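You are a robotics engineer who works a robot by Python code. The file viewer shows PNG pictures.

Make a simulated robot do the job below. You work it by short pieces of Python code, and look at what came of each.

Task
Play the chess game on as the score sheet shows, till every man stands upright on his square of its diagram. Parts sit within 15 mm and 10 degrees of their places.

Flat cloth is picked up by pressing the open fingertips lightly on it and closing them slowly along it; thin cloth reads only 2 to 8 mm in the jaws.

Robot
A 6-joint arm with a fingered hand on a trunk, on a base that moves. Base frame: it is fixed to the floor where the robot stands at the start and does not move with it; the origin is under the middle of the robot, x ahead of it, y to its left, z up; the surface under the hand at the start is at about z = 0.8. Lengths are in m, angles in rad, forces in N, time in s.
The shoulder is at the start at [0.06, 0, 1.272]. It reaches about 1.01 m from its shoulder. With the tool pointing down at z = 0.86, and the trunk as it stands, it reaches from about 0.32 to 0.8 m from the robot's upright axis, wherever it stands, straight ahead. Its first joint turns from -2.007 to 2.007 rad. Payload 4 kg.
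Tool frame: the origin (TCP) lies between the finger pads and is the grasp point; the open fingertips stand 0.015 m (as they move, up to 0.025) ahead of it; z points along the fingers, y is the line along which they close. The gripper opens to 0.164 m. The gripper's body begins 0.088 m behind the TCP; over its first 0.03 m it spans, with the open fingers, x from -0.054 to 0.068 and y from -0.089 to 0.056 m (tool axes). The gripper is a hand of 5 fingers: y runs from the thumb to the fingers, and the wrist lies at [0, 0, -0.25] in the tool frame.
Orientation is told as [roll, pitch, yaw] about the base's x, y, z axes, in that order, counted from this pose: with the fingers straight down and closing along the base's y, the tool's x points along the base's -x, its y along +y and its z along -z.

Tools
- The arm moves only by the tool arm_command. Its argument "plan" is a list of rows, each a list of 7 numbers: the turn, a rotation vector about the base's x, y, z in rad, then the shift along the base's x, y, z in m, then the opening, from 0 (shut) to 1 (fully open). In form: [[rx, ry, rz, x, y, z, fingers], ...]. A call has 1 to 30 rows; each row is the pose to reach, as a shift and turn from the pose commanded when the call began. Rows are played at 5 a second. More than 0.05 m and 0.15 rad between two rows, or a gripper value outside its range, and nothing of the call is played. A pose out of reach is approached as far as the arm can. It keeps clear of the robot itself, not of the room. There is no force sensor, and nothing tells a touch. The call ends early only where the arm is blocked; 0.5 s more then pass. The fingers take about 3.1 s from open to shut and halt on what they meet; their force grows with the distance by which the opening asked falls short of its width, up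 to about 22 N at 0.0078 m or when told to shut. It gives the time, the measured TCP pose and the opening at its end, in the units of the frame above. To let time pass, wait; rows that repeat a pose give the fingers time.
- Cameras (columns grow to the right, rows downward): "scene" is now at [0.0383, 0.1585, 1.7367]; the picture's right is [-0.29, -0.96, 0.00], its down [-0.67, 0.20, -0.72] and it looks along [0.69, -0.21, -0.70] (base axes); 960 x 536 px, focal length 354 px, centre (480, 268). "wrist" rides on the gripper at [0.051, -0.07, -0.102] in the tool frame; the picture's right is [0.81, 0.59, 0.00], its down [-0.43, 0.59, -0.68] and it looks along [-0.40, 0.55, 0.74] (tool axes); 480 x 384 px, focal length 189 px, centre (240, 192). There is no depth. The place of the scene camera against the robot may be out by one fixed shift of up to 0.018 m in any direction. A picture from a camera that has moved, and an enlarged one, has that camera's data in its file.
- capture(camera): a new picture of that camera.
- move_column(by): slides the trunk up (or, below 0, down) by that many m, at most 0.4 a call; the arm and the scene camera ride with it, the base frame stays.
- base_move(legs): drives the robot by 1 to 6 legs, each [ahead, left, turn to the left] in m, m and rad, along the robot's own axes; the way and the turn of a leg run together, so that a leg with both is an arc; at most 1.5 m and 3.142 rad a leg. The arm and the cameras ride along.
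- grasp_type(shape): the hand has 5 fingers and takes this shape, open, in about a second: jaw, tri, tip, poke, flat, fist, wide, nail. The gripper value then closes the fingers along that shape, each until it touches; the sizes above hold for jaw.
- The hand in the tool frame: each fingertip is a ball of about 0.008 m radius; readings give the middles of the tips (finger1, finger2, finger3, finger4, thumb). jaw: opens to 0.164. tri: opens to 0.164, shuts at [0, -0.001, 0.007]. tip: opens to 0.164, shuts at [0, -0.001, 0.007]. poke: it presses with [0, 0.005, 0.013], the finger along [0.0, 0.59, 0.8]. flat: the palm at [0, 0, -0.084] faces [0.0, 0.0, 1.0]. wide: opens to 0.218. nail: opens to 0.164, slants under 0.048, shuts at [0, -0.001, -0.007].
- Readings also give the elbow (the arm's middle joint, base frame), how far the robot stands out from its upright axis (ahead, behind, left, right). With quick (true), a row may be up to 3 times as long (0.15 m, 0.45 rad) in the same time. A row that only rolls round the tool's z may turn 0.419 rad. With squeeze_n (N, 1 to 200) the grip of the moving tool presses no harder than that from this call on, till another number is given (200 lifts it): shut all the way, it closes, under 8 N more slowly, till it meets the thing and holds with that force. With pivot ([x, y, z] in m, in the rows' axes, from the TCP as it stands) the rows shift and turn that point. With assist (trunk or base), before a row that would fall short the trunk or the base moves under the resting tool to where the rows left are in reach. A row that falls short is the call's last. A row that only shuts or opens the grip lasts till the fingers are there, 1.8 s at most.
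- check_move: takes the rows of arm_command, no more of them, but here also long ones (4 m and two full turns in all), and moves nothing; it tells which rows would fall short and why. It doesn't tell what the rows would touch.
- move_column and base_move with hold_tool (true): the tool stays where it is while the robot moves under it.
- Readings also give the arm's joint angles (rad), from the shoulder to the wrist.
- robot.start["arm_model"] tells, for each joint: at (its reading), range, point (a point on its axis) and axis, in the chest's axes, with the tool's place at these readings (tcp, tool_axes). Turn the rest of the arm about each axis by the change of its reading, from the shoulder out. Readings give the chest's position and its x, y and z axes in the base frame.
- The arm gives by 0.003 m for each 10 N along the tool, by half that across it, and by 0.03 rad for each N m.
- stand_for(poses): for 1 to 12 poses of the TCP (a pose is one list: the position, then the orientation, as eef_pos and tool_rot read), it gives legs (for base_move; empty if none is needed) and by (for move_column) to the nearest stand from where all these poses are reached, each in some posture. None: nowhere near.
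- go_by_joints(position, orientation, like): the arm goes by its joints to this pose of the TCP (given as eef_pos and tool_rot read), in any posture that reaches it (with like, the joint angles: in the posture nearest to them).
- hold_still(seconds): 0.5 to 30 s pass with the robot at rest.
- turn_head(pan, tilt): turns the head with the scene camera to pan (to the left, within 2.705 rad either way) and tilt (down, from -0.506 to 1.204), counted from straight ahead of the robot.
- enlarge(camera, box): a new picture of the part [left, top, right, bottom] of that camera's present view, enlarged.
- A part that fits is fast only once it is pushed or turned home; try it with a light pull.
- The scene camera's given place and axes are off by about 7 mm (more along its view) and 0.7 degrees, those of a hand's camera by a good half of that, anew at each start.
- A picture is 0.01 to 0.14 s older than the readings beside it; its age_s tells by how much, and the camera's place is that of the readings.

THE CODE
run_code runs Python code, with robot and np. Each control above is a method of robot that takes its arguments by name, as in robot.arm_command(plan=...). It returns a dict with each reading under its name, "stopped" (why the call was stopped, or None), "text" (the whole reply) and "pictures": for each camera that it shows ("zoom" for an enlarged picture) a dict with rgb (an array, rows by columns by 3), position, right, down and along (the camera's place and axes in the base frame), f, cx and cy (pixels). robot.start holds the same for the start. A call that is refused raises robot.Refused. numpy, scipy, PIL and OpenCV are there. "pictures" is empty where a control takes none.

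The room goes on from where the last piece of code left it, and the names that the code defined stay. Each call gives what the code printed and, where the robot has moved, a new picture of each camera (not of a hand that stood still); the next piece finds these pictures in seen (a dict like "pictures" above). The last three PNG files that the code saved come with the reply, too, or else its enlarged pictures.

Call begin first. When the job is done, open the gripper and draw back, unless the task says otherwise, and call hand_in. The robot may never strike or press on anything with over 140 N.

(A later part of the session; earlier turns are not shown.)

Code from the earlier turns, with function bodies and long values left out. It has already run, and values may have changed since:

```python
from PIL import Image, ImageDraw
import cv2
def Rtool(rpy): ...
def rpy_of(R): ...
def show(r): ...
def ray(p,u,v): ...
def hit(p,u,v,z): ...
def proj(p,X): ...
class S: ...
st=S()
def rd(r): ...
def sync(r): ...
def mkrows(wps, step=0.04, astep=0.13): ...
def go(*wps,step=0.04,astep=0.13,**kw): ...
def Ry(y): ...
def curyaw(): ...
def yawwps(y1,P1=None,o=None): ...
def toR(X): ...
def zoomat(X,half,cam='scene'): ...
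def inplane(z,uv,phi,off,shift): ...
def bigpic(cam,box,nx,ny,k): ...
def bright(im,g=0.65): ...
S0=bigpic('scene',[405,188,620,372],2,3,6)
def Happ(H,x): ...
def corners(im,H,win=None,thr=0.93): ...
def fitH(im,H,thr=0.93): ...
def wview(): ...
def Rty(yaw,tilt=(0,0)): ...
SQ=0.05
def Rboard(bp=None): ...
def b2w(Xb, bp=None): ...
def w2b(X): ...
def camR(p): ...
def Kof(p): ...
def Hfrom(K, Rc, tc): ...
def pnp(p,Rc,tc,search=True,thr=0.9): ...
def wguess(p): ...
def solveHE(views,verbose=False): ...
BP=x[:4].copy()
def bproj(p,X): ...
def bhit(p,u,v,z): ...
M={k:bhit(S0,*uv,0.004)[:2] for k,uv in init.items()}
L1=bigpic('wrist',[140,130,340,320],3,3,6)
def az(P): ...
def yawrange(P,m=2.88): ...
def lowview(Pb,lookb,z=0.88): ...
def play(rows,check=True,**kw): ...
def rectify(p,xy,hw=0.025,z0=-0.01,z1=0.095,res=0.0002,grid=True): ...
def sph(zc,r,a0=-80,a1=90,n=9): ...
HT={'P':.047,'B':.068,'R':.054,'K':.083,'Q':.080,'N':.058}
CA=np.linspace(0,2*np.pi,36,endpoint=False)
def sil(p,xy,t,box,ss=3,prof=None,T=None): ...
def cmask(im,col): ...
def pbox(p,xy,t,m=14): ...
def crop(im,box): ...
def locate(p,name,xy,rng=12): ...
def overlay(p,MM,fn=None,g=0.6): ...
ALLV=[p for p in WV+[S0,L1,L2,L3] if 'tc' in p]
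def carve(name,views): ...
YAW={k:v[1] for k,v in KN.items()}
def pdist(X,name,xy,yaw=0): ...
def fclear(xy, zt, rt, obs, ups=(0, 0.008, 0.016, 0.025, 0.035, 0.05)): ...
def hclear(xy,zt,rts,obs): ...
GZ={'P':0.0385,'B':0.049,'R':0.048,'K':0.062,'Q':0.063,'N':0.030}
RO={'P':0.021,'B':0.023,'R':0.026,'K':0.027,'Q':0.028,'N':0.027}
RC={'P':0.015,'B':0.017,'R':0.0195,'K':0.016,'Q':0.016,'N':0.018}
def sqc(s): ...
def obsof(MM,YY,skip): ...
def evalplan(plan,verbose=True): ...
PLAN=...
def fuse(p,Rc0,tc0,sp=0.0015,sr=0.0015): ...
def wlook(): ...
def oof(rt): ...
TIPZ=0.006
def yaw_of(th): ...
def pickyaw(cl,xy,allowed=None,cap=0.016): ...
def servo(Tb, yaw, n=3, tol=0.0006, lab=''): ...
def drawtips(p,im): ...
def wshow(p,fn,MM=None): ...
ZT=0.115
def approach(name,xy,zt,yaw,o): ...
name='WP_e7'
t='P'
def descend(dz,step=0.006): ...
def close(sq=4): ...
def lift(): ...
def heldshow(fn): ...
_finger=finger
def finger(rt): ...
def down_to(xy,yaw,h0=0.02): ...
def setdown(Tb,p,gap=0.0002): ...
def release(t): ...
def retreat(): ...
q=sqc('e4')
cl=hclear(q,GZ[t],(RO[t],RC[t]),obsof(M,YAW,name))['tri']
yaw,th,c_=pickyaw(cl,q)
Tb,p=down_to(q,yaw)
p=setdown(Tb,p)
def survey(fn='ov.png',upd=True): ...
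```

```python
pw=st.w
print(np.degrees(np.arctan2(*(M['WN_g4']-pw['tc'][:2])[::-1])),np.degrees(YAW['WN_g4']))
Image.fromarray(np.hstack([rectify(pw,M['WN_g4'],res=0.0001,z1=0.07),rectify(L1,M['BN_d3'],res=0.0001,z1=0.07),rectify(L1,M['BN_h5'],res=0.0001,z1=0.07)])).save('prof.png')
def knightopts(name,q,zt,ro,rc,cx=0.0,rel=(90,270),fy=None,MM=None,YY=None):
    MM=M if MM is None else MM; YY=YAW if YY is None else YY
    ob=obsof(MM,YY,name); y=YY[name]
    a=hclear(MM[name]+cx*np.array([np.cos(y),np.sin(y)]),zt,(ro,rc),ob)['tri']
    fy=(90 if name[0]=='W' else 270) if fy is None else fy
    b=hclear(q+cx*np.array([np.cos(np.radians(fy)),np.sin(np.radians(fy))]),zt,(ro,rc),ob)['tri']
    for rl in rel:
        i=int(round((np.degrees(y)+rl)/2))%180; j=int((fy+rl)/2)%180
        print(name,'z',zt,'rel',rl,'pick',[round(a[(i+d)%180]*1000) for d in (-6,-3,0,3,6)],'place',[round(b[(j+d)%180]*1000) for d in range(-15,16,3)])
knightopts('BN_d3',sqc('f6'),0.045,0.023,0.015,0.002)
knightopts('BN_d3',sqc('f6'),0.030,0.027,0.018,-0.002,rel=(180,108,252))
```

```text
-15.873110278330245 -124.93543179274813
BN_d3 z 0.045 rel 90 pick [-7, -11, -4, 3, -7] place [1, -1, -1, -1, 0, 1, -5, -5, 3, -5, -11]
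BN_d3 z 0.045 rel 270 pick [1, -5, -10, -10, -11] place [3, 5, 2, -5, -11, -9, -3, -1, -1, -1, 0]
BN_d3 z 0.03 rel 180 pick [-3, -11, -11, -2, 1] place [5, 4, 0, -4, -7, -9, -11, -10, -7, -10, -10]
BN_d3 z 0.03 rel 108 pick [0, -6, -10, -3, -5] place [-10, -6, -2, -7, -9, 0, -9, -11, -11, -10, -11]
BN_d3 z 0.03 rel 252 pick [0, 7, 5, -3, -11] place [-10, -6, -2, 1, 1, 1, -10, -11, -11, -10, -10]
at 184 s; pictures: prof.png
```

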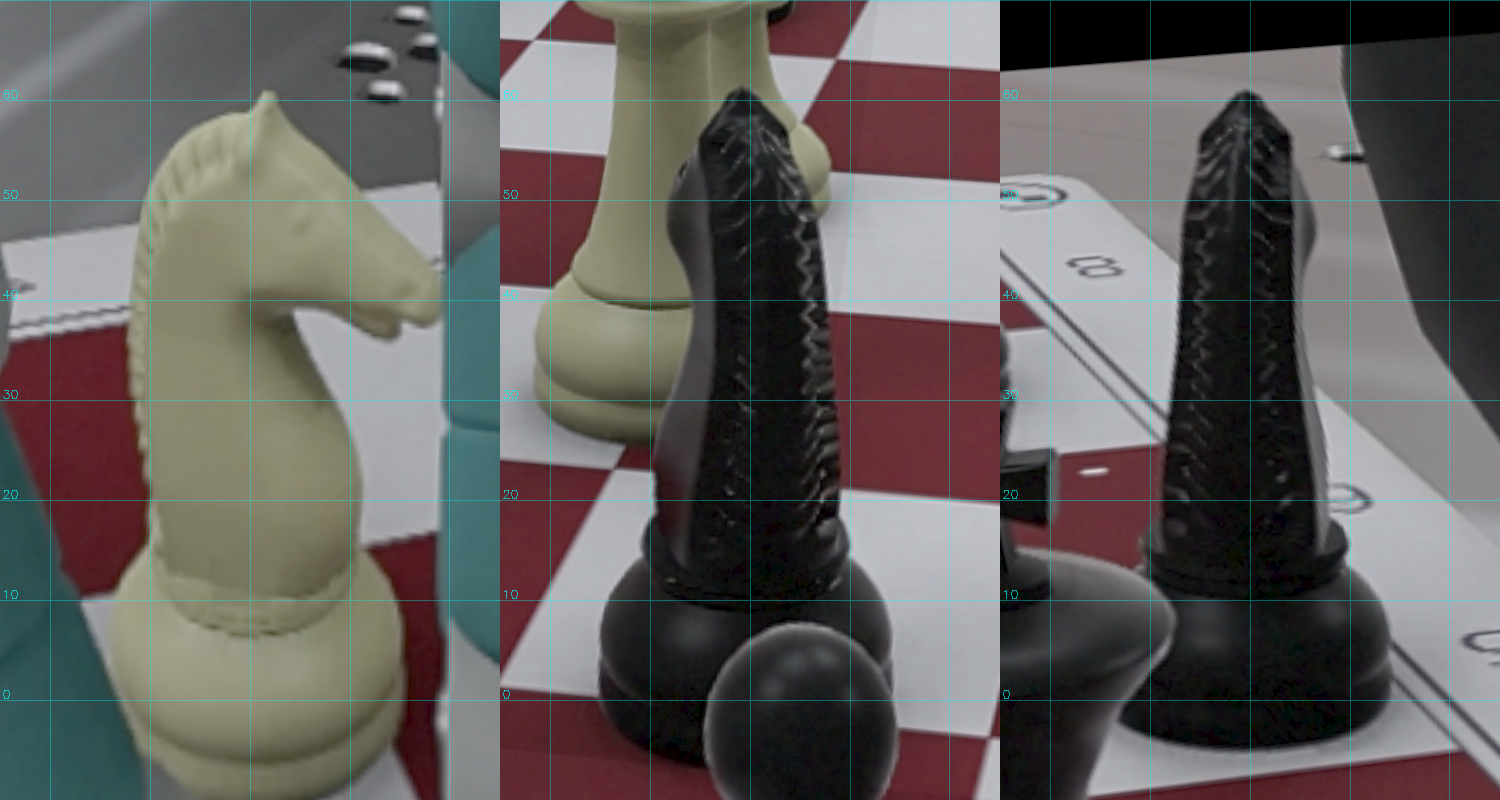

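```python
def kopts(name,q,zt,ro,rc,cx,sh,rels,MM=None,YY=None):
    MM=M if MM is None else MM; YY=YAW if YY is None else YY
    ob=obsof(MM,YY,name); y=YY[name]
    a=hclear(MM[name]+cx*np.array([np.cos(y),np.sin(y)]),zt,(ro,rc),ob)[sh]
    fy=(90 if name[0]=='W' else 270)
    b=hclear(q+cx*np.array([np.cos(np.radians(fy)),np.sin(np.radians(fy))]),zt,(ro,rc),ob)[sh]
    for rl in rels:
        i=int(round((np.degrees(y)+rl)/2))%180; j=int((fy+rl)/2)%180
        print(name,sh,'z',zt,'rel',rl,'pick',[round(a[(i+d)%180]*1000) for d in (-6,-3,0,3,6)],'place',[round(b[(j+d)%180]*1000) for d in range(-18,19,3)])
for zt,ro,rc in [(0.046,0.028,0.015),(0.05,0.027,0.014),(0.033,0.027,0.016)]:
    kopts('BN_d3',sqc('f6'),zt,ro,rc,0,'jaw',(180,))
    kopts('BN_d3',sqc('f6'),zt,ro,rc,0,'tri',(180,))
# self clearance of the open fingers against the knight itself
for rt in (0.024,0.026,0.028,0.03):
    c1=fclear(np.zeros(2),0.046,rt,{'WN':(np.zeros(2),0.0)}); print(rt,[round(c1[d//2]*1000,1) for d in (24,30,36,42,108,180)])
```

```text
BN_d3 jaw z 0.046 rel 180 pick [11, 13, 11, 8, 5] place [-4, -3, -1, 1, 3, 3, 2, 2, 3, 0, -2, -3, -4]
BN_d3 tri z 0.046 rel 180 pick [-1, -8, -6, 2, 5] place [2, 10, 9, 6, 4, 3, 2, -1, -2, 0, -2, -3, -4]
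BN_d3 jaw z 0.05 rel 180 pick [15, 16, 13, 9, 7] place [0, 1, 2, 3, 6, 6, 5, 6, 5, 3, 2, 1, 0]
BN_d3 tri z 0.05 rel 180 pick [1, -4, -3, 4, 7] place [5, 12, 10, 9, 7, 6, 5, 2, 2, 3, 2, 1, 0]
BN_d3 jaw z 0.033 rel 180 pick [5, 7, 8, 4, 1] place [-10, -10, -7, -4, -1, -4, -6, -5, -3, -5, -8, -10, -10]
BN_d3 tri z 0.033 rel 180 pick [-4, -11, -9, 0, 1] place [-7, 4, 5, 2, -1, -4, -6, -10, -11, -5, -8, -10, -10]
0.024 [np.float64(-0.9), np.float64(0.4), np.float64(1.6), np.float64(2.6), np.float64(7.9), np.float64(2.5)]
0.026 [np.float64(0.9), np.float64(2.1), np.float64(3.3), np.float64(4.5), np.float64(9.9), np.float64(4.5)]
0.028 [np.float64(2.7), np.float64(3.8), np.float64(5.2), np.float64(6.3), np.float64(11.9), np.float64(6.5)]
0.03 [np.float64(4.5), np.float64(5.6), np.float64(6.9), np.float64(8.2), np.float64(13.9), np.float64(8.5)]
at 184 s; pictures: none, as the robot has not moved
```

```python
NS2=np.array([(0,-14.6,14.6,14.6),(6,-14.7,14.7,14.7),(9.5,-13.3,13.3,13.3),(12,-11,11,11),(15,-10.3,10.3,10),(17,-10,10.3,8.8),(23,-10.7,11,8.7),(28,-11.5,9.5,8.2),(34,-12.3,6,7.3),(39,-12.3,4,6.5),(41,-12.2,18,6.3),(44,-12,19.5,6.5),(48,-11,15.5,6.5),(52,-9,10,5.5),(56,-4.5,5,3.8),(59.5,0.5,3,1.5)])/1000
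def ksil(p,xy,yaw,box,ss=2):
    cx_=(NS2[:,1]+NS2[:,2])/2; a=(NS2[:,2]-NS2[:,1])/2
    x=cx_[:,None]+a[:,None]*np.cos(CA); y=NS2[:,3,None]*np.sin(CA); c_,s_=np.cos(yaw),np.sin(yaw)
    X=np.stack([xy[0]+c_*x-s_*y,xy[1]+s_*x+c_*y,np.repeat(NS2[:,0,None],36,1)],-1)
    uv=(bproj(p,X)-box[:2])*ss-0.5
    im=np.zeros(((box[3]-box[1])*ss,(box[2]-box[0])*ss),np.uint8)
    for i in range(len(NS2)-1):
        cv2.fillConvexPoly(im,cv2.convexHull(np.round(uv[i:i+2].reshape(-1,2)*8).astype(np.int32)),255,cv2.LINE_8,3)
    return cv2.resize(im,None,fx=1/ss,fy=1/ss,interpolation=cv2.INTER_AREA).astype(np.float32)/255
from scipy.optimize import minimize
def kfit(name,views):
    xy=M[name]; V=[]
    for p in views:
        b0=pbox(p,xy,'N',0); H_,W_=p['rgb'].shape[:2]
        if b0[0]<0 or b0[1]<0 or b0[2]>W_ or b0[3]>H_ or ((np.array([*xy,0.03])-p['tc'])@p['Rc'])[2]<0.05: continue
        box=pbox(p,xy,'N',30); m=cmask(crop(p['rgb'],box),name[0]); s_=ksil(p,xy,YAW[name],box)
        if (m*s_).sum()/s_.sum()>0.72: V.append((p,box,m))
    def cost(x):
        c_=0
        for p,box,m in V:
            s_=ksil(p,xy+x[:2]/1000,YAW[name]+x[2]/20,box); c_+=((1-2*m)*s_).sum()/s_.sum()**0.5/1000
        return c_
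    so=minimize(cost,np.zeros(3),method='Nelder-Mead',options=dict(initial_simplex=np.r_[np.zeros((1,3)),np.eye(3)],xatol=0.05,fatol=1e-6))
    print(name,len(V),so.x[:2].round(2),np.degrees(YAW[name]).round(1),'->',np.degrees(YAW[name]+so.x[2]/20).round(1))
    return xy+so.x[:2]/1000,YAW[name]+so.x[2]/20
for nm in list(YAW): M[nm],YAW[nm]=kfit(nm,ALLV)
GZ['N']=0.044; RO['N']=0.028; RC['N']=0.015; HT['N']=0.060
name='BN_d3'; t='N'
for d in [(0,0),(-0.003,0),(-0.003,-0.002),(-0.004,0.002)]:
    print(d); kopts(name,sqc('f6')+d,0.044,0.027,0.015,0,'jaw',(180,))
```

```text
WN_g4 9 [ 0.32 -0.25] -124.9 -> -126.0
WN_e8 9 [ 0.7  -0.22] -131.7 -> -147.2
BN_h5 9 [-0.42  0.38] 67.5 -> 65.1
BN_d3 14 [-0.45  0.2 ] 123.8 -> 119.3
(0, 0)
BN_d3 jaw z 0.044 rel 180 pick [10, 11, 13, 9, 6] place [-4, -4, -2, 0, 3, 2, 2, 2, 2, -1, -3, -4, -4]
(-0.003, 0)
BN_d3 jaw z 0.044 rel 180 pick [10, 11, 13, 9, 6] place [-2, -2, -1, 1, 3, 2, 2, 2, 4, 2, 0, -2, -2]
(-0.003, -0.002)
BN_d3 jaw z 0.044 rel 180 pick [10, 11, 13, 9, 6] place [-3, -3, -2, 0, 2, 3, 3, 4, 5, 2, 0, -2, -3]
(-0.004, 0.002)
BN_d3 jaw z 0.044 rel 180 pick [10, 11, 13, 9, 6] place [-1, -1, 1, 3, 1, 0, 0, 1, 3, 2, 0, -1, -1]
at 184 s; pictures: none, as the robot has not moved
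```

```python
def setshape(sh):
    if st.r['shape']!=sh:
        if st.P[2]<0.95: go(([st.P[0],st.P[1],0.97],None,None))
        st.r=robot.grasp_type(shape=sh); st.o=1
def close(sq=4):
    r=None
    for i in range(4):
        w0=st.r['grip_width']
        r=go((None,None,0.0),(None,None,0.0),(None,None,0.0),check=False,squeeze_n=sq)
        if i>0 and abs(r['grip_width']-w0)<0.0008: break
    T=np.array(r['fingertips'])
    print('closed t',r['time_s'],'width',r['grip_width'],'radii',(np.linalg.norm(T[:,:2],axis=1)*1000).round(1),'z',(T[:,2]*1000).round(1))
    return r
def outline(im,s_,box):
    cs,_=cv2.findContours((s_>0.5).astype(np.uint8),cv2.RETR_EXTERNAL,cv2.CHAIN_APPROX_NONE)
    cv2.drawContours(im,[c_+box[:2] for c_ in cs],-1,(0,255,255),1)
def overlay(p,MM,fn=None,g=0.6):
    im=bright(p['rgb'],g).copy()
    for k,xy in MM.items():
        box=pbox(p,xy,k[1]); 
        if box[2]<0 or box[3]<0 or box[0]>im.shape[1] or box[1]>im.shape[0] or box[2]-box[0]>900: continue
        outline(im,ksil(p,xy,YAW[k],box) if k[1]=='N' else sil(p,xy,k[1],box),box)
    if fn: Image.fromarray(im).save(fn)
    return im
def heldshow(fn,p=None):
    p=wlook() if p is None else p; h=st.held; t=h['name'][1]
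    im=drawtips(p,bright(p['rgb'],0.55).copy())
    X=p['Tt']+p['Rt']@h['off']; T=p['Rt']@h['Rrel']
    q=dict(p); q['Rc']=T.T@p['Rc']; q['tc']=T.T@(p['tc']-X)
    box=np.array([280,330,680,730])
    outline(im,ksil(q,np.zeros(2),YAW[h['name']],box) if t=='N' else sil(q,np.zeros(2),t,box),box)
    im=im[330:730,280:680][::-1,::-1]
    if fn: Image.fromarray(cv2.resize(im,None,fx=1.5,fy=1.5)).save(fn)
    return im
setshape('jaw')
cl=hclear(M[name],GZ[t],(RO[t],RC[t]),obsof(M,YAW,name))['jaw']
i0=int(round((np.degrees(YAW[name])+180)/2))
# thumb at 108 deg from the nose or behind the mane; choose by reach of the last joint at both ends
for k in range(5):
    th=(i0+36*k)%180*2; lo,hi=yawrange(b2w([*M[name],0])); y1=(yaw_of(th)-lo)%(2*np.pi)+lo
    th2=th+282-np.degrees(YAW[name]); lo2,hi2=yawrange(b2w([*sqc('f6'),0])); y2=(yaw_of(th2)-lo2)%(2*np.pi)+lo2
    print(k,th,round(y1,2),y1<hi,round(y2,2),y2<hi2)
th=i0%180*2; yaw=(yaw_of(th)-lo)%(2*np.pi)+lo
p=approach(name,M[name],GZ[t],yaw,oof(RO[t])); wshow(p,'w.png')
descend(HT[t]+0.016-GZ[t])
p=servo(np.array([*M[name],GZ[t]+TIPZ]),yaw,n=1,lab='grip'); wshow(p,'w1.png')
```

```text
0 300 -2.41 True 0.43 True
1 12 -1.16 True -4.6 True
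2 84 0.1 True -3.34 True
3 156 1.36 False -2.08 True
4 228 -3.67 True -0.83 True
hover corners 15 rms 0.20 err mm [-1.5  0.1  0.1] rot [ 0.003 -0.002  0.   ]
hover corners 16 rms 0.19 err mm [ 0.4 -0.1 -0.2] rot [ 0.002 -0.001  0.   ]
grip corners 9 rms 0.13 err mm [0.1 1.2 0.1] rot [ 0.002 -0.003  0.001]
grip corners 10 rms 0.17 err mm [ 0.6 -0.6 -0.1] rot [ 0.002 -0.001  0.   ]
at 194 s; pictures: scene, wrist, w.png, w1.png
```

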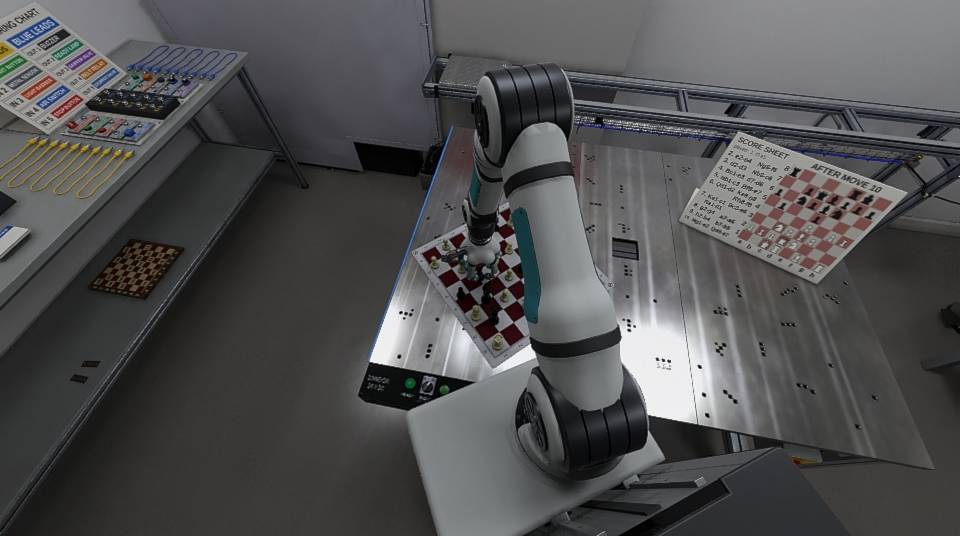

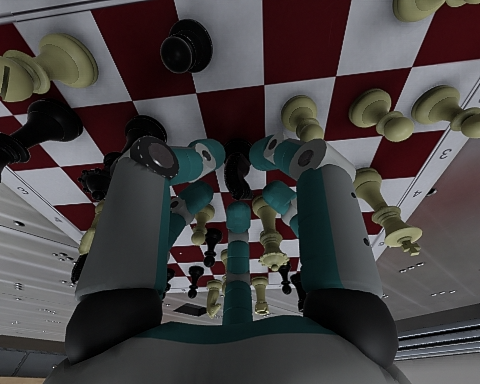

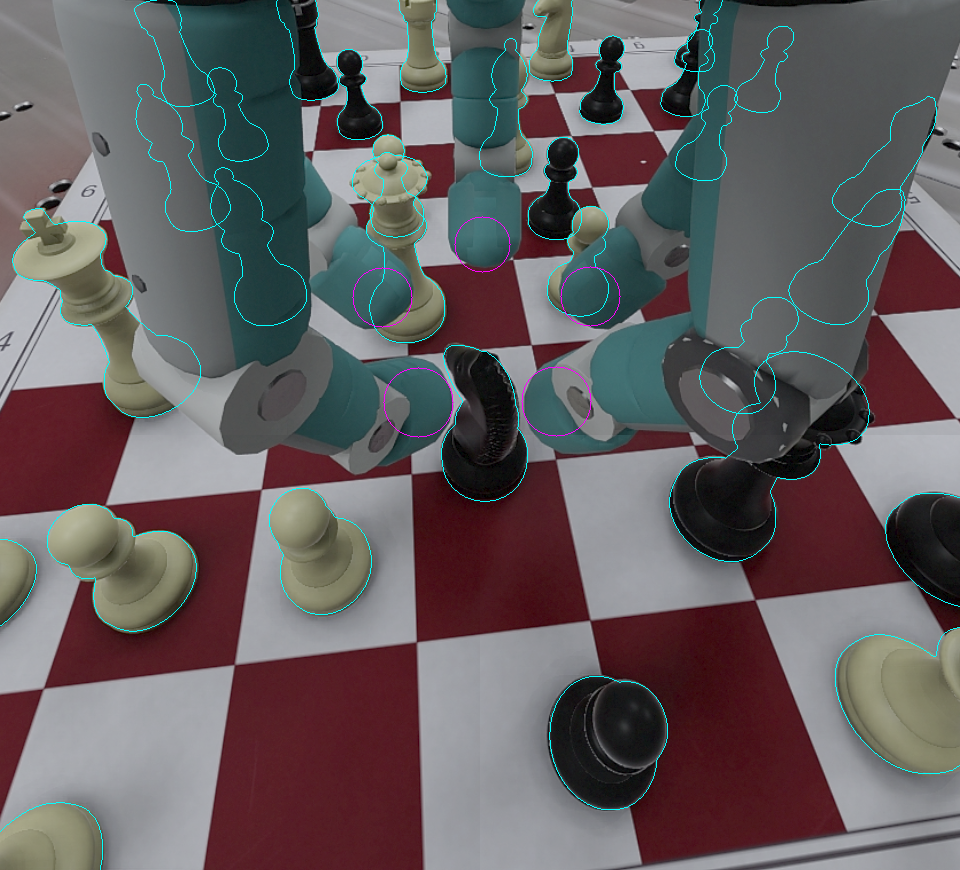

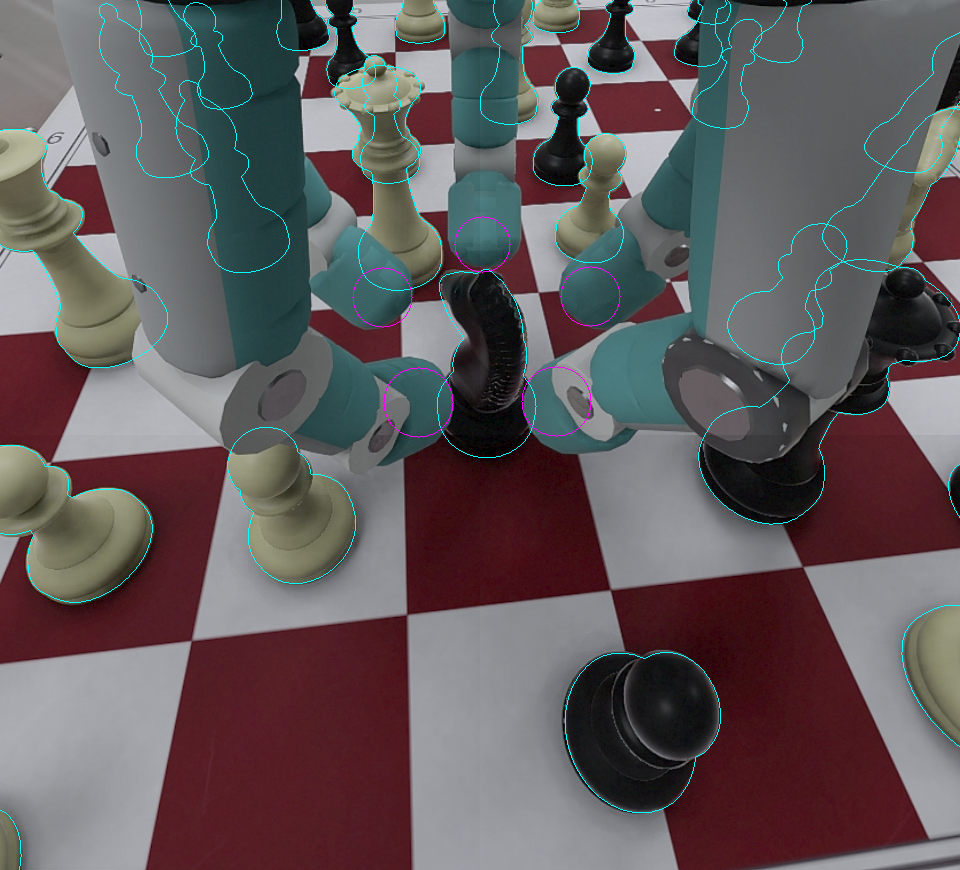

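```python
def grab(name):
    close(); p=wlook()
    st.held=dict(name=name,off=p['Rt'].T@(np.array([*M[name],0])-p['Tt']),Rrel=p['Rt'].T,yaw=curyaw())
    a=heldshow(None,p)
    go((st.P+[0,0,0.012],None,None,0.004),(None,None,None),check=False)
    b=heldshow(None); print('lifted',st.r['grip_width'],(np.linalg.norm(np.array(st.r['fingertips'])[:,:2],axis=1)*1000).round(1))
    Image.fromarray(cv2.resize(np.hstack([a,b]),None,fx=1.6,fy=1.6)).save('h.png')
grab(name)
```

```text
closed t 197.5 width 0.0146 radii [11.4 17.9 17.8 11.1 16.1] z [5.8 6.9 6.2 6.6 6.6]
lifted 0.0139 [11.4 17.9 18.4 11.1 14.8]
at 199 s; pictures: scene, wrist, h.png
```

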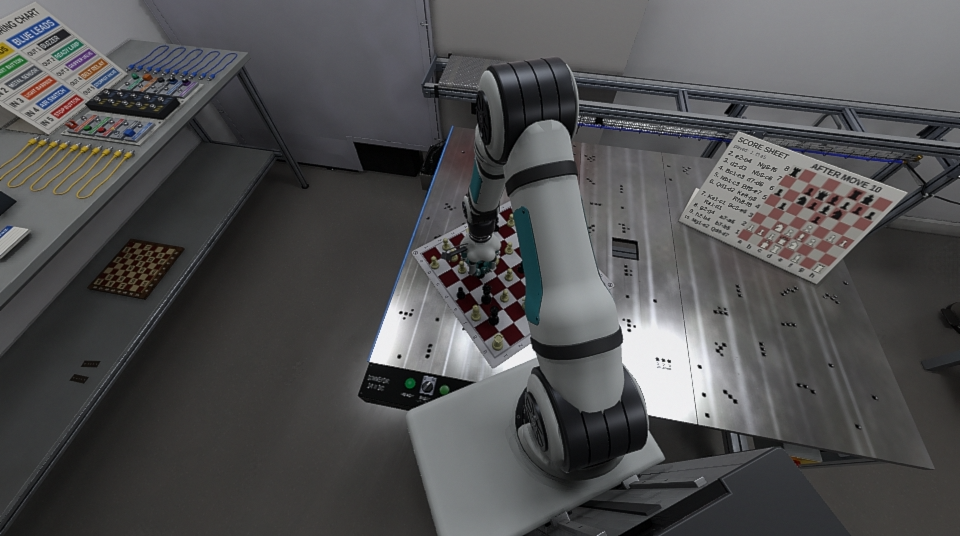

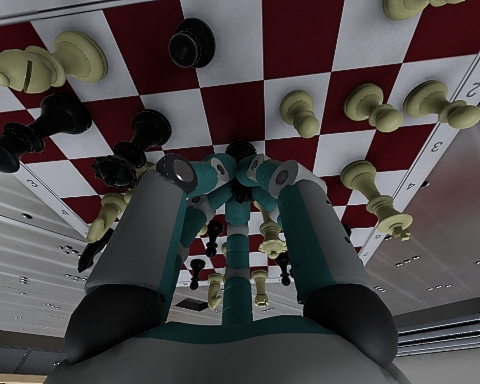

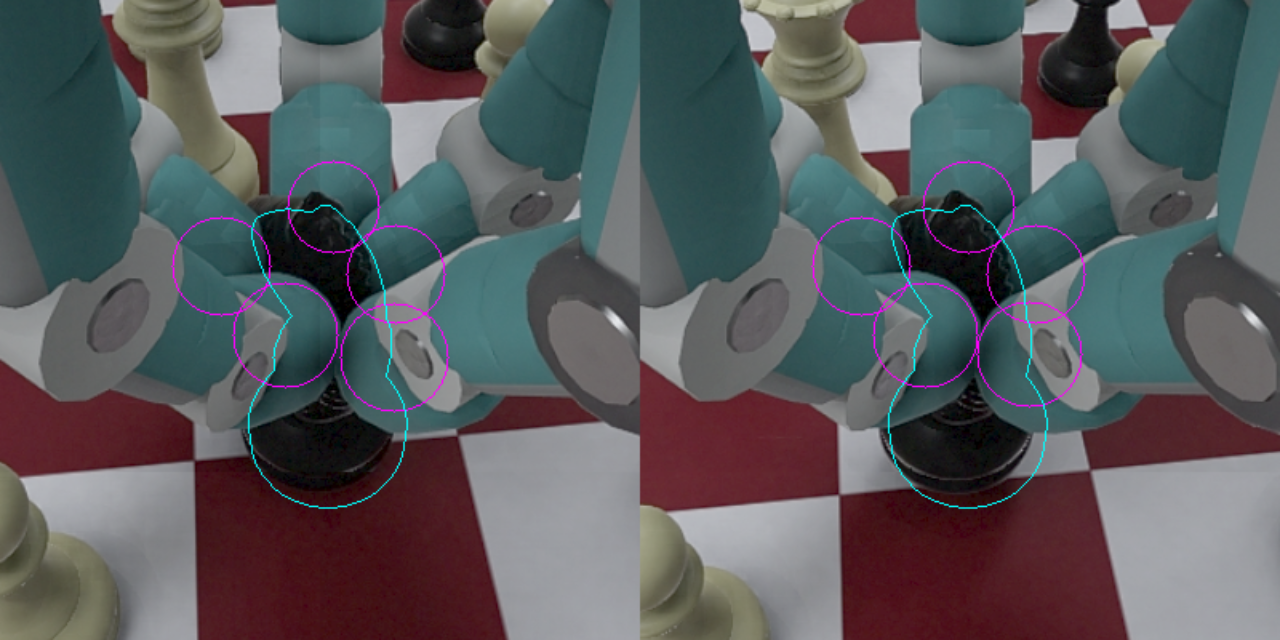

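```python
st.held['off']=st.held['off']+np.array([0,0.0038,0])
def lift2():
    go((st.P+[0,0,0.028],None,None,0.012),(st.P+[0,0,ZT-0.012],None,None,0.025),(None,None,None),check=False)
def kplace(name,q,zt,ro,rc,sh='jaw',maxoff=0.004):
    h=st.held; ob=obsof(M,YAW,name); fy0=90 if name[0]=='W' else 270; out=[]
    lo,hi=yawrange(b2w([*q,0]))
    for dy in range(-24,25,4):
        y=(h['yaw']+np.radians(fy0+dy)-YAW[name]-lo)%(2*np.pi)+lo
        if y>hi: continue
        th=int(round(np.degrees(y-BP[3]-np.pi/2)/2))%180
        o=(Rboard().T@Ry(y)@h['off'])[:2]
        for d in [(0,0)]+[(r_*np.cos(a),r_*np.sin(a)) for r_ in (maxoff/2,maxoff) for a in np.arange(0,6.28,0.785)]:
            c_=hclear(q+d-o,zt,(ro,rc),ob)[sh]; c_=min(c_[(th+k)%180] for k in (-1,0,1))
            out.append((min(c_,0.007)-0.3*np.linalg.norm(d)-0.00005*abs(dy),c_,dy,np.array(d),y))
    b=max(out,key=lambda v:v[0]); print('knight place: clear %.1f'%(b[1]*1000),'dyaw',b[2],'off',(b[3]*1000).round(1))
    return q+b[3],b[4],np.radians(fy0+b[2])
q,yaw,fy=kplace(name,sqc('f6'),GZ[t],0.028,0.015)
lift2()
Tb,p=down_to(q,yaw); heldshow('h.png',p); wshow(p,'w.png')
```

```text
knight place: clear 1.8 dyaw -16 off [0 0]
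over corners 16 rms 0.12 err mm [-2.5  0.5  0.2] rot [-0.006 -0.004 -0.003]
over corners 16 rms 0.13 err mm [ 0.5  0.4 -0.1] rot [ 0.005  0.    -0.003]
at 208 s; pictures: scene, wrist, h.png, w.png
```

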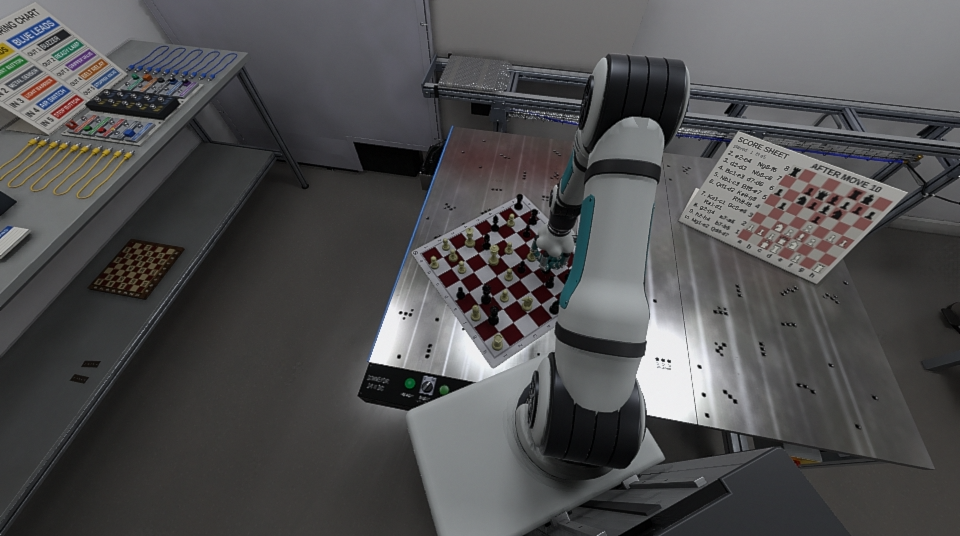

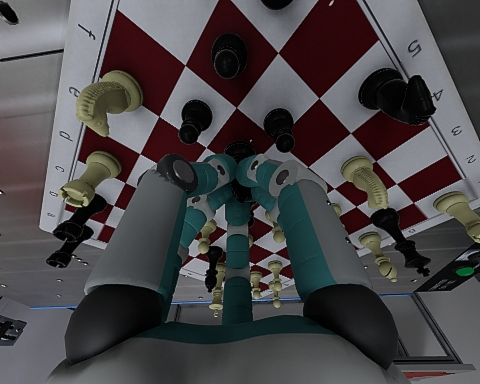

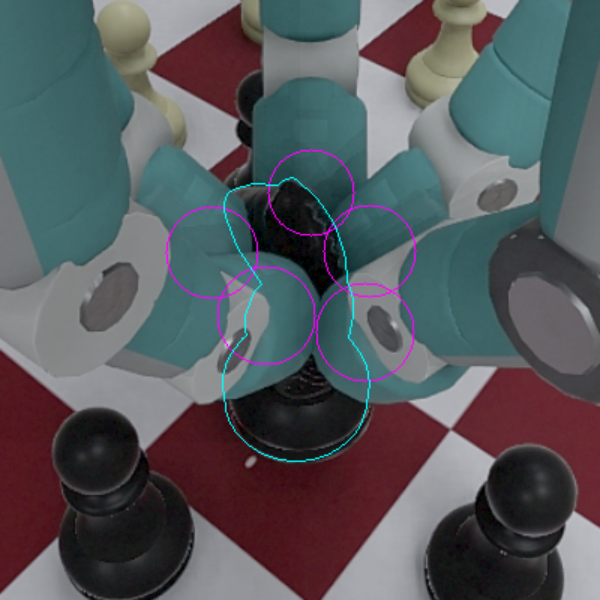

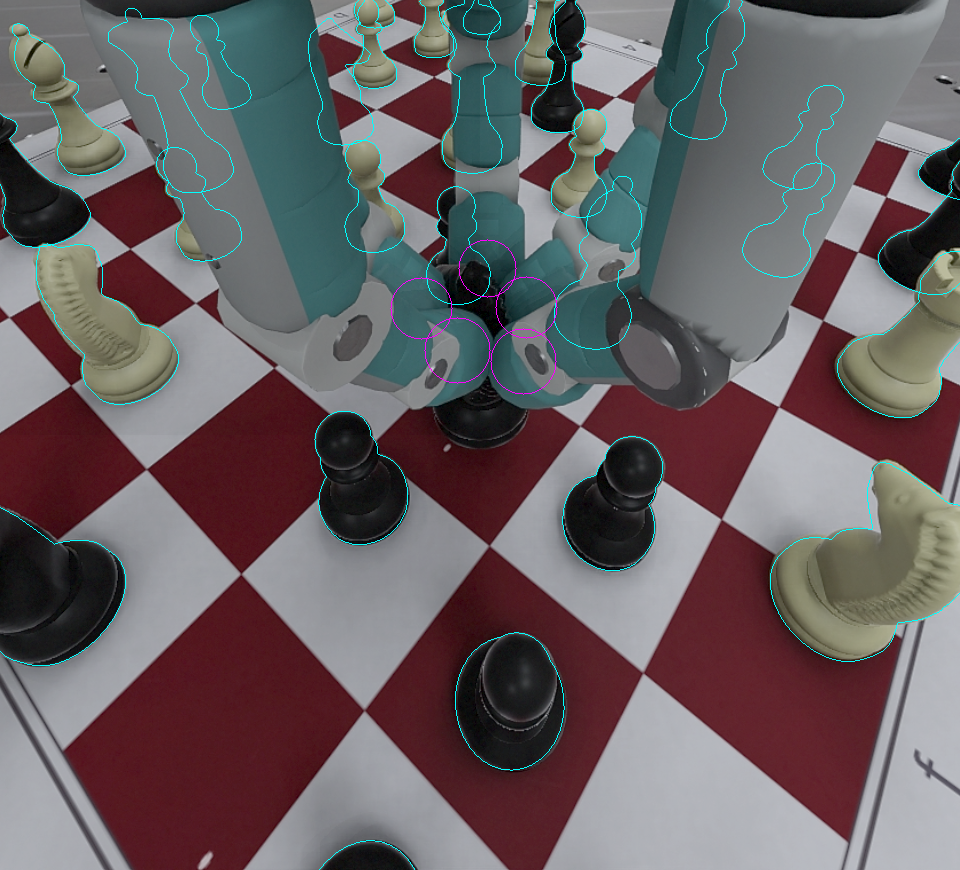

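```python
th=int(round(np.degrees(yaw-BP[3]-np.pi/2)/2))%180
for ro in (0.028,0.024,0.022):
    c_=hclear(Tb[:2],GZ[t],(ro,0.012),obsof(M,YAW,name))['jaw']; print(ro,[round(c_[(th+k)%180]*1000,1) for k in (-2,-1,0,1,2)])
def release(t,ro=None):
    o=oof(RO[t] if ro is None else ro)
    r=go((None,None,o),(None,None,o),check=False); print('open',r['grip_width'])
p=setdown(Tb,p); M[name]=q; YAW[name]=fy
release(t,0.0235); p=wlook(); wshow(p,'w1.png')
```

```text
0.028 [np.float64(1.0), np.float64(1.9), np.float64(2.6), np.float64(1.8), np.float64(1.0)]
0.024 [np.float64(2.5), np.float64(3.3), np.float64(4.1), np.float64(4.2), np.float64(3.7)]
0.022 [np.float64(3.6), np.float64(4.3), np.float64(5.0), np.float64(5.6), np.float64(5.0)]
down [-0.8  0.3  1.3] 0.0138
open 0.0303
at 212 s; pictures: scene, wrist, w1.png
```

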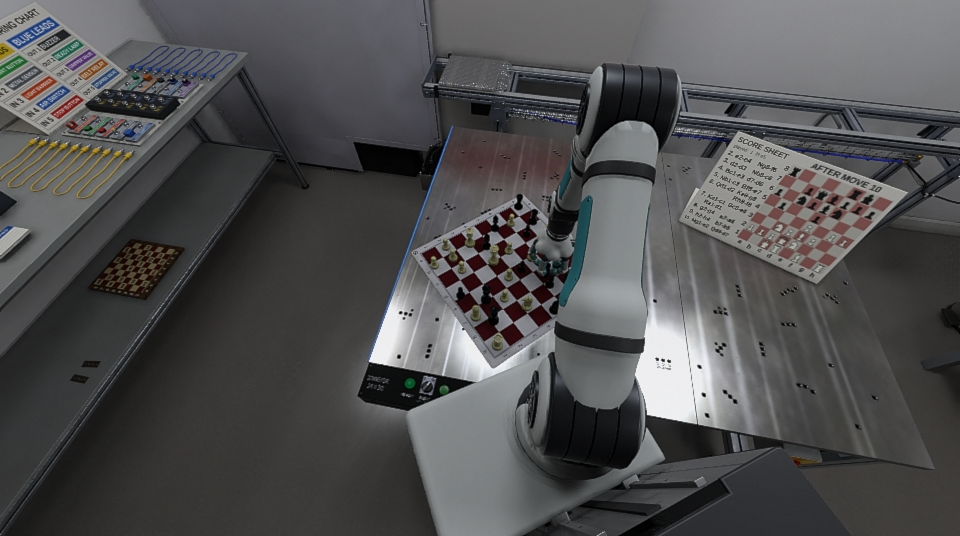

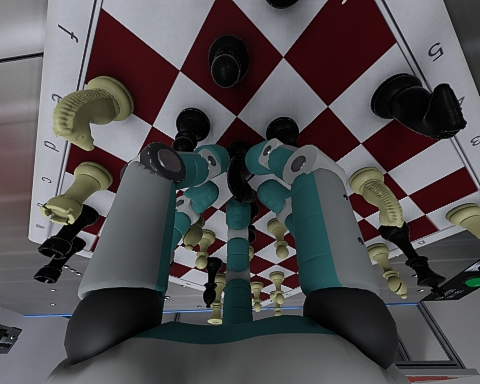

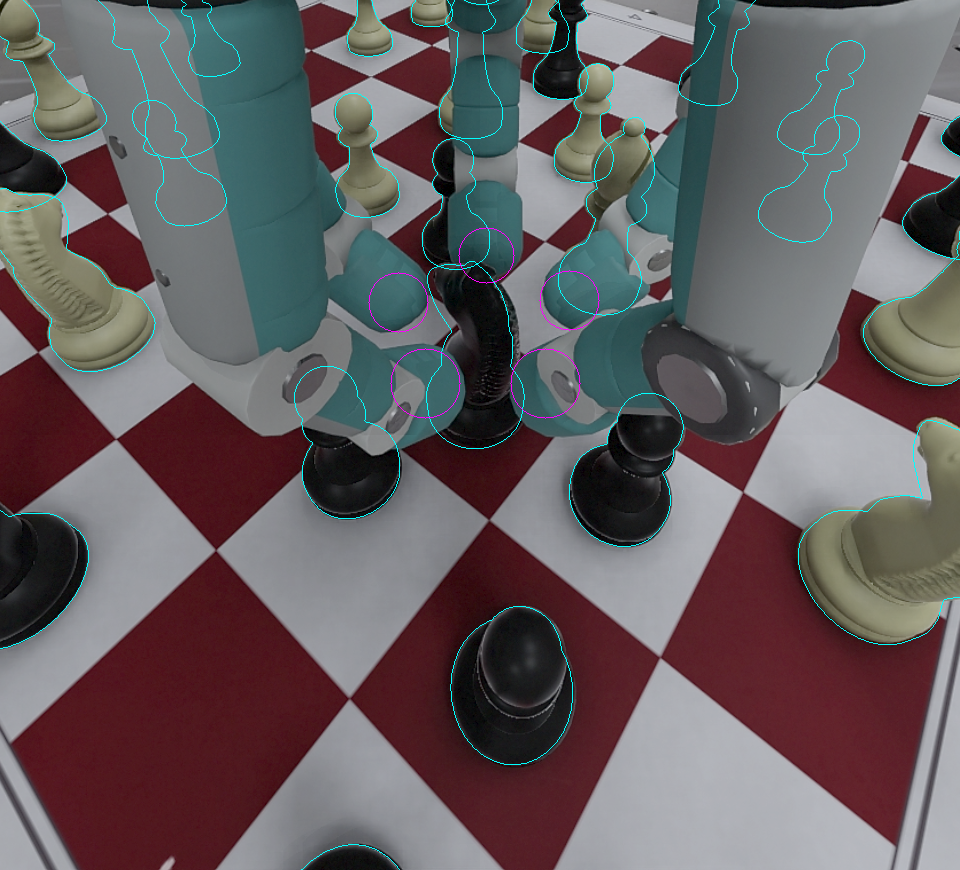

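```python
retreat(); survey()
def best_round(name,q,MM=None,YY=None,zt=None,offs=True):
    MM=M if MM is None else MM; YY=YAW if YY is None else YY
    t=name[1]; zt=GZ[t] if zt is None else zt; ob=obsof(MM,YY,name)
    a=hclear(MM[name],zt,(RO[t],RC[t]),ob); res={}
    ds=[np.zeros(2)]+([0.003*np.array([np.cos(x),np.sin(x)]) for x in np.arange(0,6.28,0.785)] if offs else [])
    bs=[hclear(q+d,zt,(RO[t],RC[t]),ob) for d in ds]
    for sh in a:
        y1,th1,c1=pickyaw(a[sh],MM[name]); cand=[]
        for d,b in zip(ds,bs):
            y2,th2,c2=pickyaw(b[sh],q); cand.append((min(c2,0.007)-0.3*np.linalg.norm(d),c2,y2,d))
        _,c2,y2,d=max(cand,key=lambda v:v[0]); res[sh]=dict(c1=c1,c2=c2,y1=y1,y2=y2,q=q+d,sh=sh,d=d,zt=zt)
    return res
MM=dict(M);YY=dict(YAW)
for nm,tg in PLAN[2:]:
    q=sqc(tg) if isinstance(tg,str) else np.array(tg)*SQ
    if nm[1]=='N':
        kopts(nm,q,0.044,0.026,0.013,-0.003,'jaw',(180,),MM,YY); YY[nm]=np.pi/2 if nm[0]=='W' else -np.pi/2
    else:
        res=best_round(nm,q,MM,YY); print(nm,tg,{k:(round(v['c1']*1000,1),round(v['c2']*1000,1),(v['d']*1000).round().tolist()) for k,v in res.items()})
    MM[nm]=q
```

```text
survey 34 0.27 ['WN_e8 [-0.7  0.3] sc 0.94', 'BN_d3 [-0.1 -0.5] sc 0.48']
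WP_c5 d3 {'jaw': (np.float64(11.8), np.float64(7.1), [-0.0, -3.0]), 'tri': (np.float64(5.6), np.float64(8.9), [0.0, 0.0])}
BN_h5 jaw z 0.044 rel 180 pick [16, 18, 21, 24, 27] place [10, 7, 4, 2, 0, -1, -1, -1, 1, 3, 5, 8, 10]
WB_e6 e3 {'jaw': (np.float64(21.8), np.float64(6.8), [0.0, 0.0]), 'tri': (np.float64(15.8), np.float64(10.0), [0.0, 0.0])}
BP_h8 d6 {'jaw': (np.float64(16.3), np.float64(9.8), [0.0, 0.0]), 'tri': (np.float64(21.8), np.float64(6.4), [0.0, 0.0])}
WN_e8 jaw z 0.044 rel 180 pick [18, 20, 23, 23, 20] place [2, 7, 7, 2, -2, -6, -9, -10, -10, -8, -6, -2, 2]
BB_b4 e7 {'jaw': (np.float64(2.0), np.float64(15.5), [0.0, 0.0]), 'tri': (np.float64(9.2), np.float64(18.9), [0.0, 0.0])}
WQ d2 {'jaw': (np.float64(16.4), np.float64(16.5), [0.0, 0.0]), 'tri': (np.float64(16.8), np.float64(16.0), [0.0, 0.0])}
BK g8 {'jaw': (np.float64(12.8), np.float64(20.7), [0.0, 0.0]), 'tri': (np.float64(16.8), np.float64(16.3), [0.0, 0.0])}
BR_b8 f8 {'jaw': (np.float64(18.8), np.float64(7.3), [-3.0, 0.0]), 'tri': (np.float64(16.7), np.float64(12.3), [0.0, 0.0])}
WK c1 {'jaw': (np.float64(30.0), np.float64(15.5), [0.0, 0.0]), 'tri': (np.float64(30.0), np.float64(13.9), [0.0, 0.0])}
BP_d1 (7.3, 1.9) {'jaw': (np.float64(7.6), np.float64(23.2), [0.0, 0.0]), 'tri': (np.float64(0.4), np.float64(23.5), [0.0, 0.0])}
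WR_c8 d1 {'jaw': (np.float64(26.6), np.float64(1.0), [2.0, -2.0]), 'tri': (np.float64(16.5), np.float64(5.8), [-0.0, -3.0])}
BB_a6 e6 {'jaw': (np.float64(22.9), np.float64(6.7), [0.0, 0.0]), 'tri': (np.float64(24.8), np.float64(9.5), [0.0, 0.0])}
WN_g4 jaw z 0.044 rel 180 pick [28, 25, 23, 21, 20] place [13, 13, 14, 15, 18, 20, 23, 25, 22, 19, 16, 14, 13]
WP_b1 g4 {'jaw': (np.float64(13.5), np.float64(30.0), [0.0, 0.0]), 'tri': (np.float64(16.8), np.float64(11.1), [0.0, 0.0])}
BP_g6 a6 {'jaw': (np.float64(2.0), np.float64(12.0), [0.0, 0.0]), 'tri': (np.float64(3.3), np.float64(17.7), [0.0, 0.0])}
WP_b7 h4 {'jaw': (np.float64(12.0), np.float64(13.9), [0.0, 0.0]), 'tri': (np.float64(17.2), np.float64(18.0), [0.0, 0.0])}
BP_d1 b5 {'jaw': (np.float64(24.4), np.float64(21.7), [0.0, 0.0]), 'tri': (np.float64(24.4), np.float64(17.0), [0.0, 0.0])}
BQ (1.5, 6.5) {'jaw': (np.float64(11.2), np.float64(22.4), [0.0, 0.0]), 'tri': (np.float64(16.0), np.float64(22.4), [0.0, 0.0])}
WN_g4 jaw z 0.044 rel 180 pick [22, 20, 20, 20, 22] place [-9, -10, -10, -10, -10, -9, -5, -1, 4, 2, -1, -6, -9]
BQ d7 {'jaw': (np.float64(22.4), np.float64(14.7), [0.0, 0.0]), 'tri': (np.float64(22.4), np.float64(14.7), [0.0, 0.0])}
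at 215 s; pictures: scene, wrist, ov.png
```

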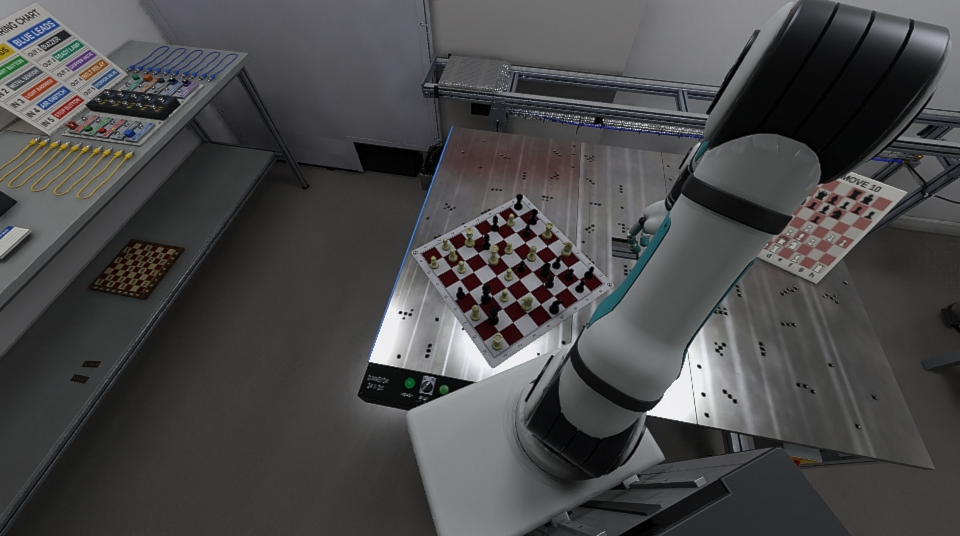

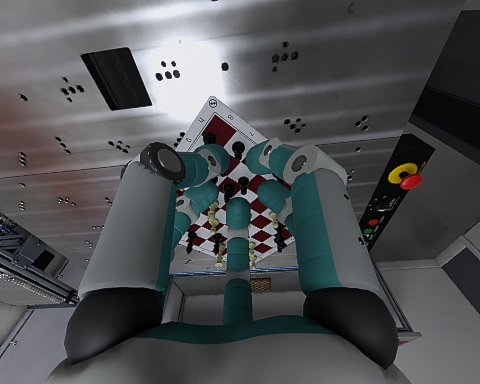

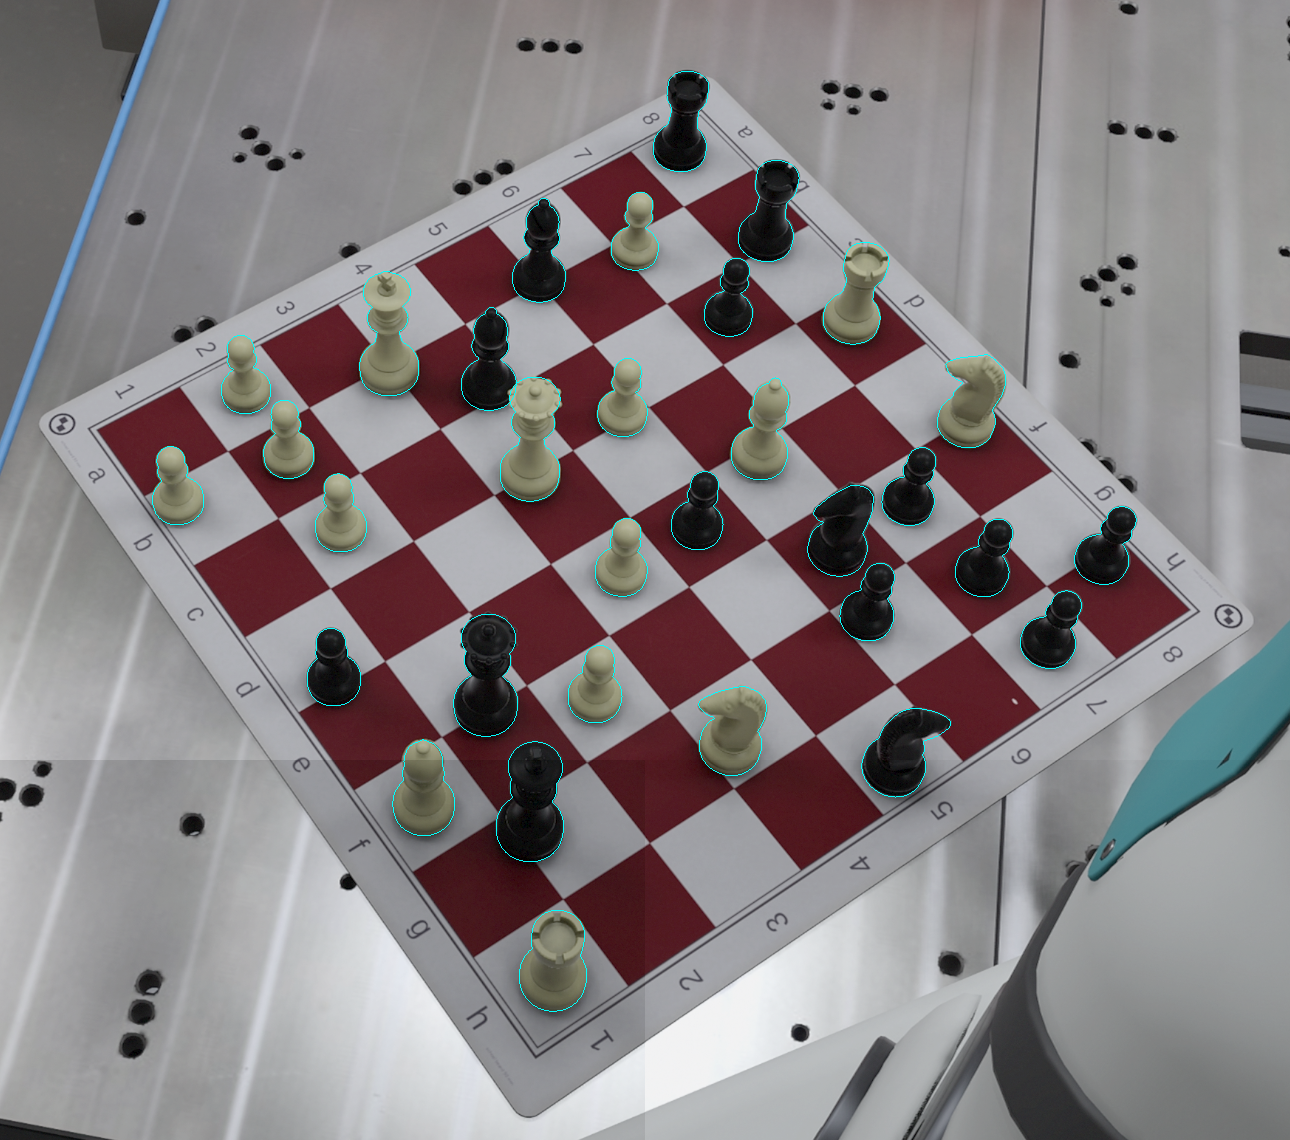

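```python
def pick(name,sh,yaw,xy=None,zt=None,ro=None):
    t=name[1]; zt=GZ[t] if zt is None else zt; xy=M[name] if xy is None else xy; ro=RO[t] if ro is None else ro
    setshape(sh)
    p=approach(name,xy,zt,yaw,oof(ro))
    d,sc=locate(p,name,M[name],20); print('seen at',((d-M[name])*1000).round(1),round(float(sc),2))
    descend(HT[t]+0.016-zt)
    p=servo(np.array([*xy,zt+TIPZ]),yaw,n=1,lab='grip'); wshow(p,'w1.png')
    grab(name)
    if st.r['grip_width']<0.006: raise RuntimeError('empty grip')
def setdown(Tb,p,gap=0.0002):
    dz=p['Tt'][2]-Tb[2]-gap
    go((st.P-[0,0,dz-0.005],None,None,0.005),(st.P-[0,0,dz],None,None,0.0017),(None,None,None),check=False)
    p=wlook(); e=p['Tt']-Tb; print('down',(e*1000).round(1),st.r['grip_width'],len(p['C']))
    if e[2]>0.0008 and len(p['C'])>=3:
        go((st.P-[0,0,min(e[2],0.0015)],None,None),(None,None,None),check=False); p=wlook(); print('down',((p['Tt']-Tb)*1000).round(1))
    return p
def place(name,q,yaw,ro=None,fy=None,surv=True):
    t=name[1]; w0=st.r['grip_width']
    lift2(); Tb,p=down_to(q,yaw); a=heldshow(None,p)
    if abs(st.r['grip_width']-w0)>0.003: Image.fromarray(a).save('h2.png'); raise RuntimeError('grip changed')
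    p=setdown(Tb,p); M[name]=q.copy()
    if fy is not None: YAW[name]=fy
    release(t,ro); p=wlook(); d,sc=locate(p,name,q,20); print('stands at',((d-q)*1000).round(1),round(float(sc),2))
    wshow(p,'w2.png')
    retreat()
    if surv: survey()
def choose(name,tg,force=None,**kw):
    q=sqc(tg) if isinstance(tg,str) else np.array(tg)*SQ
    res=best_round(name,q,**kw); b=res[force] if force else max(res.values(),key=lambda v:min(v['c1'],v['c2'],0.012)+0.05*(v['c1']+v['c2'])-0.3*np.linalg.norm(v['d']))
    print(name,tg,b['sh'],'clear',round(b['c1']*1000,1),round(b['c2']*1000,1),'off',(b['d']*1000).round(1)); return b
name='WP_c5'; b=choose(name,'d3'); pick(name,b['sh'],b['y1'])
```

```text
WP_c5 d3 jaw clear 11.8 7.1 off [-0. -3.]
hover corners 11 rms 0.17 err mm [-0.9  0.3  1.7] rot [-0.004 -0.004 -0.003]
hover corners 11 rms 0.17 err mm [-0.4  0.3 -0. ] rot [-0.003 -0.003 -0.002]
seen at [0.1 0. ] 0.63
grip corners 9 rms 0.20 err mm [-0.7  0.3 -1.3] rot [-0.003 -0.002 -0.002]
grip corners 9 rms 0.19 err mm [ 0.2  0.3 -0.4] rot [-0.003 -0.003 -0.003]
closed t 224.1 width 0.0083 radii [13.2 13.9 13.7 13.2 11.6] z [7.1 6.3 6.4 7.1 6.7]
lifted 0.0083 [13.2 13.9 13.7 13.2 11.6]
at 225 s; pictures: scene, wrist, w1.png, h.png
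```

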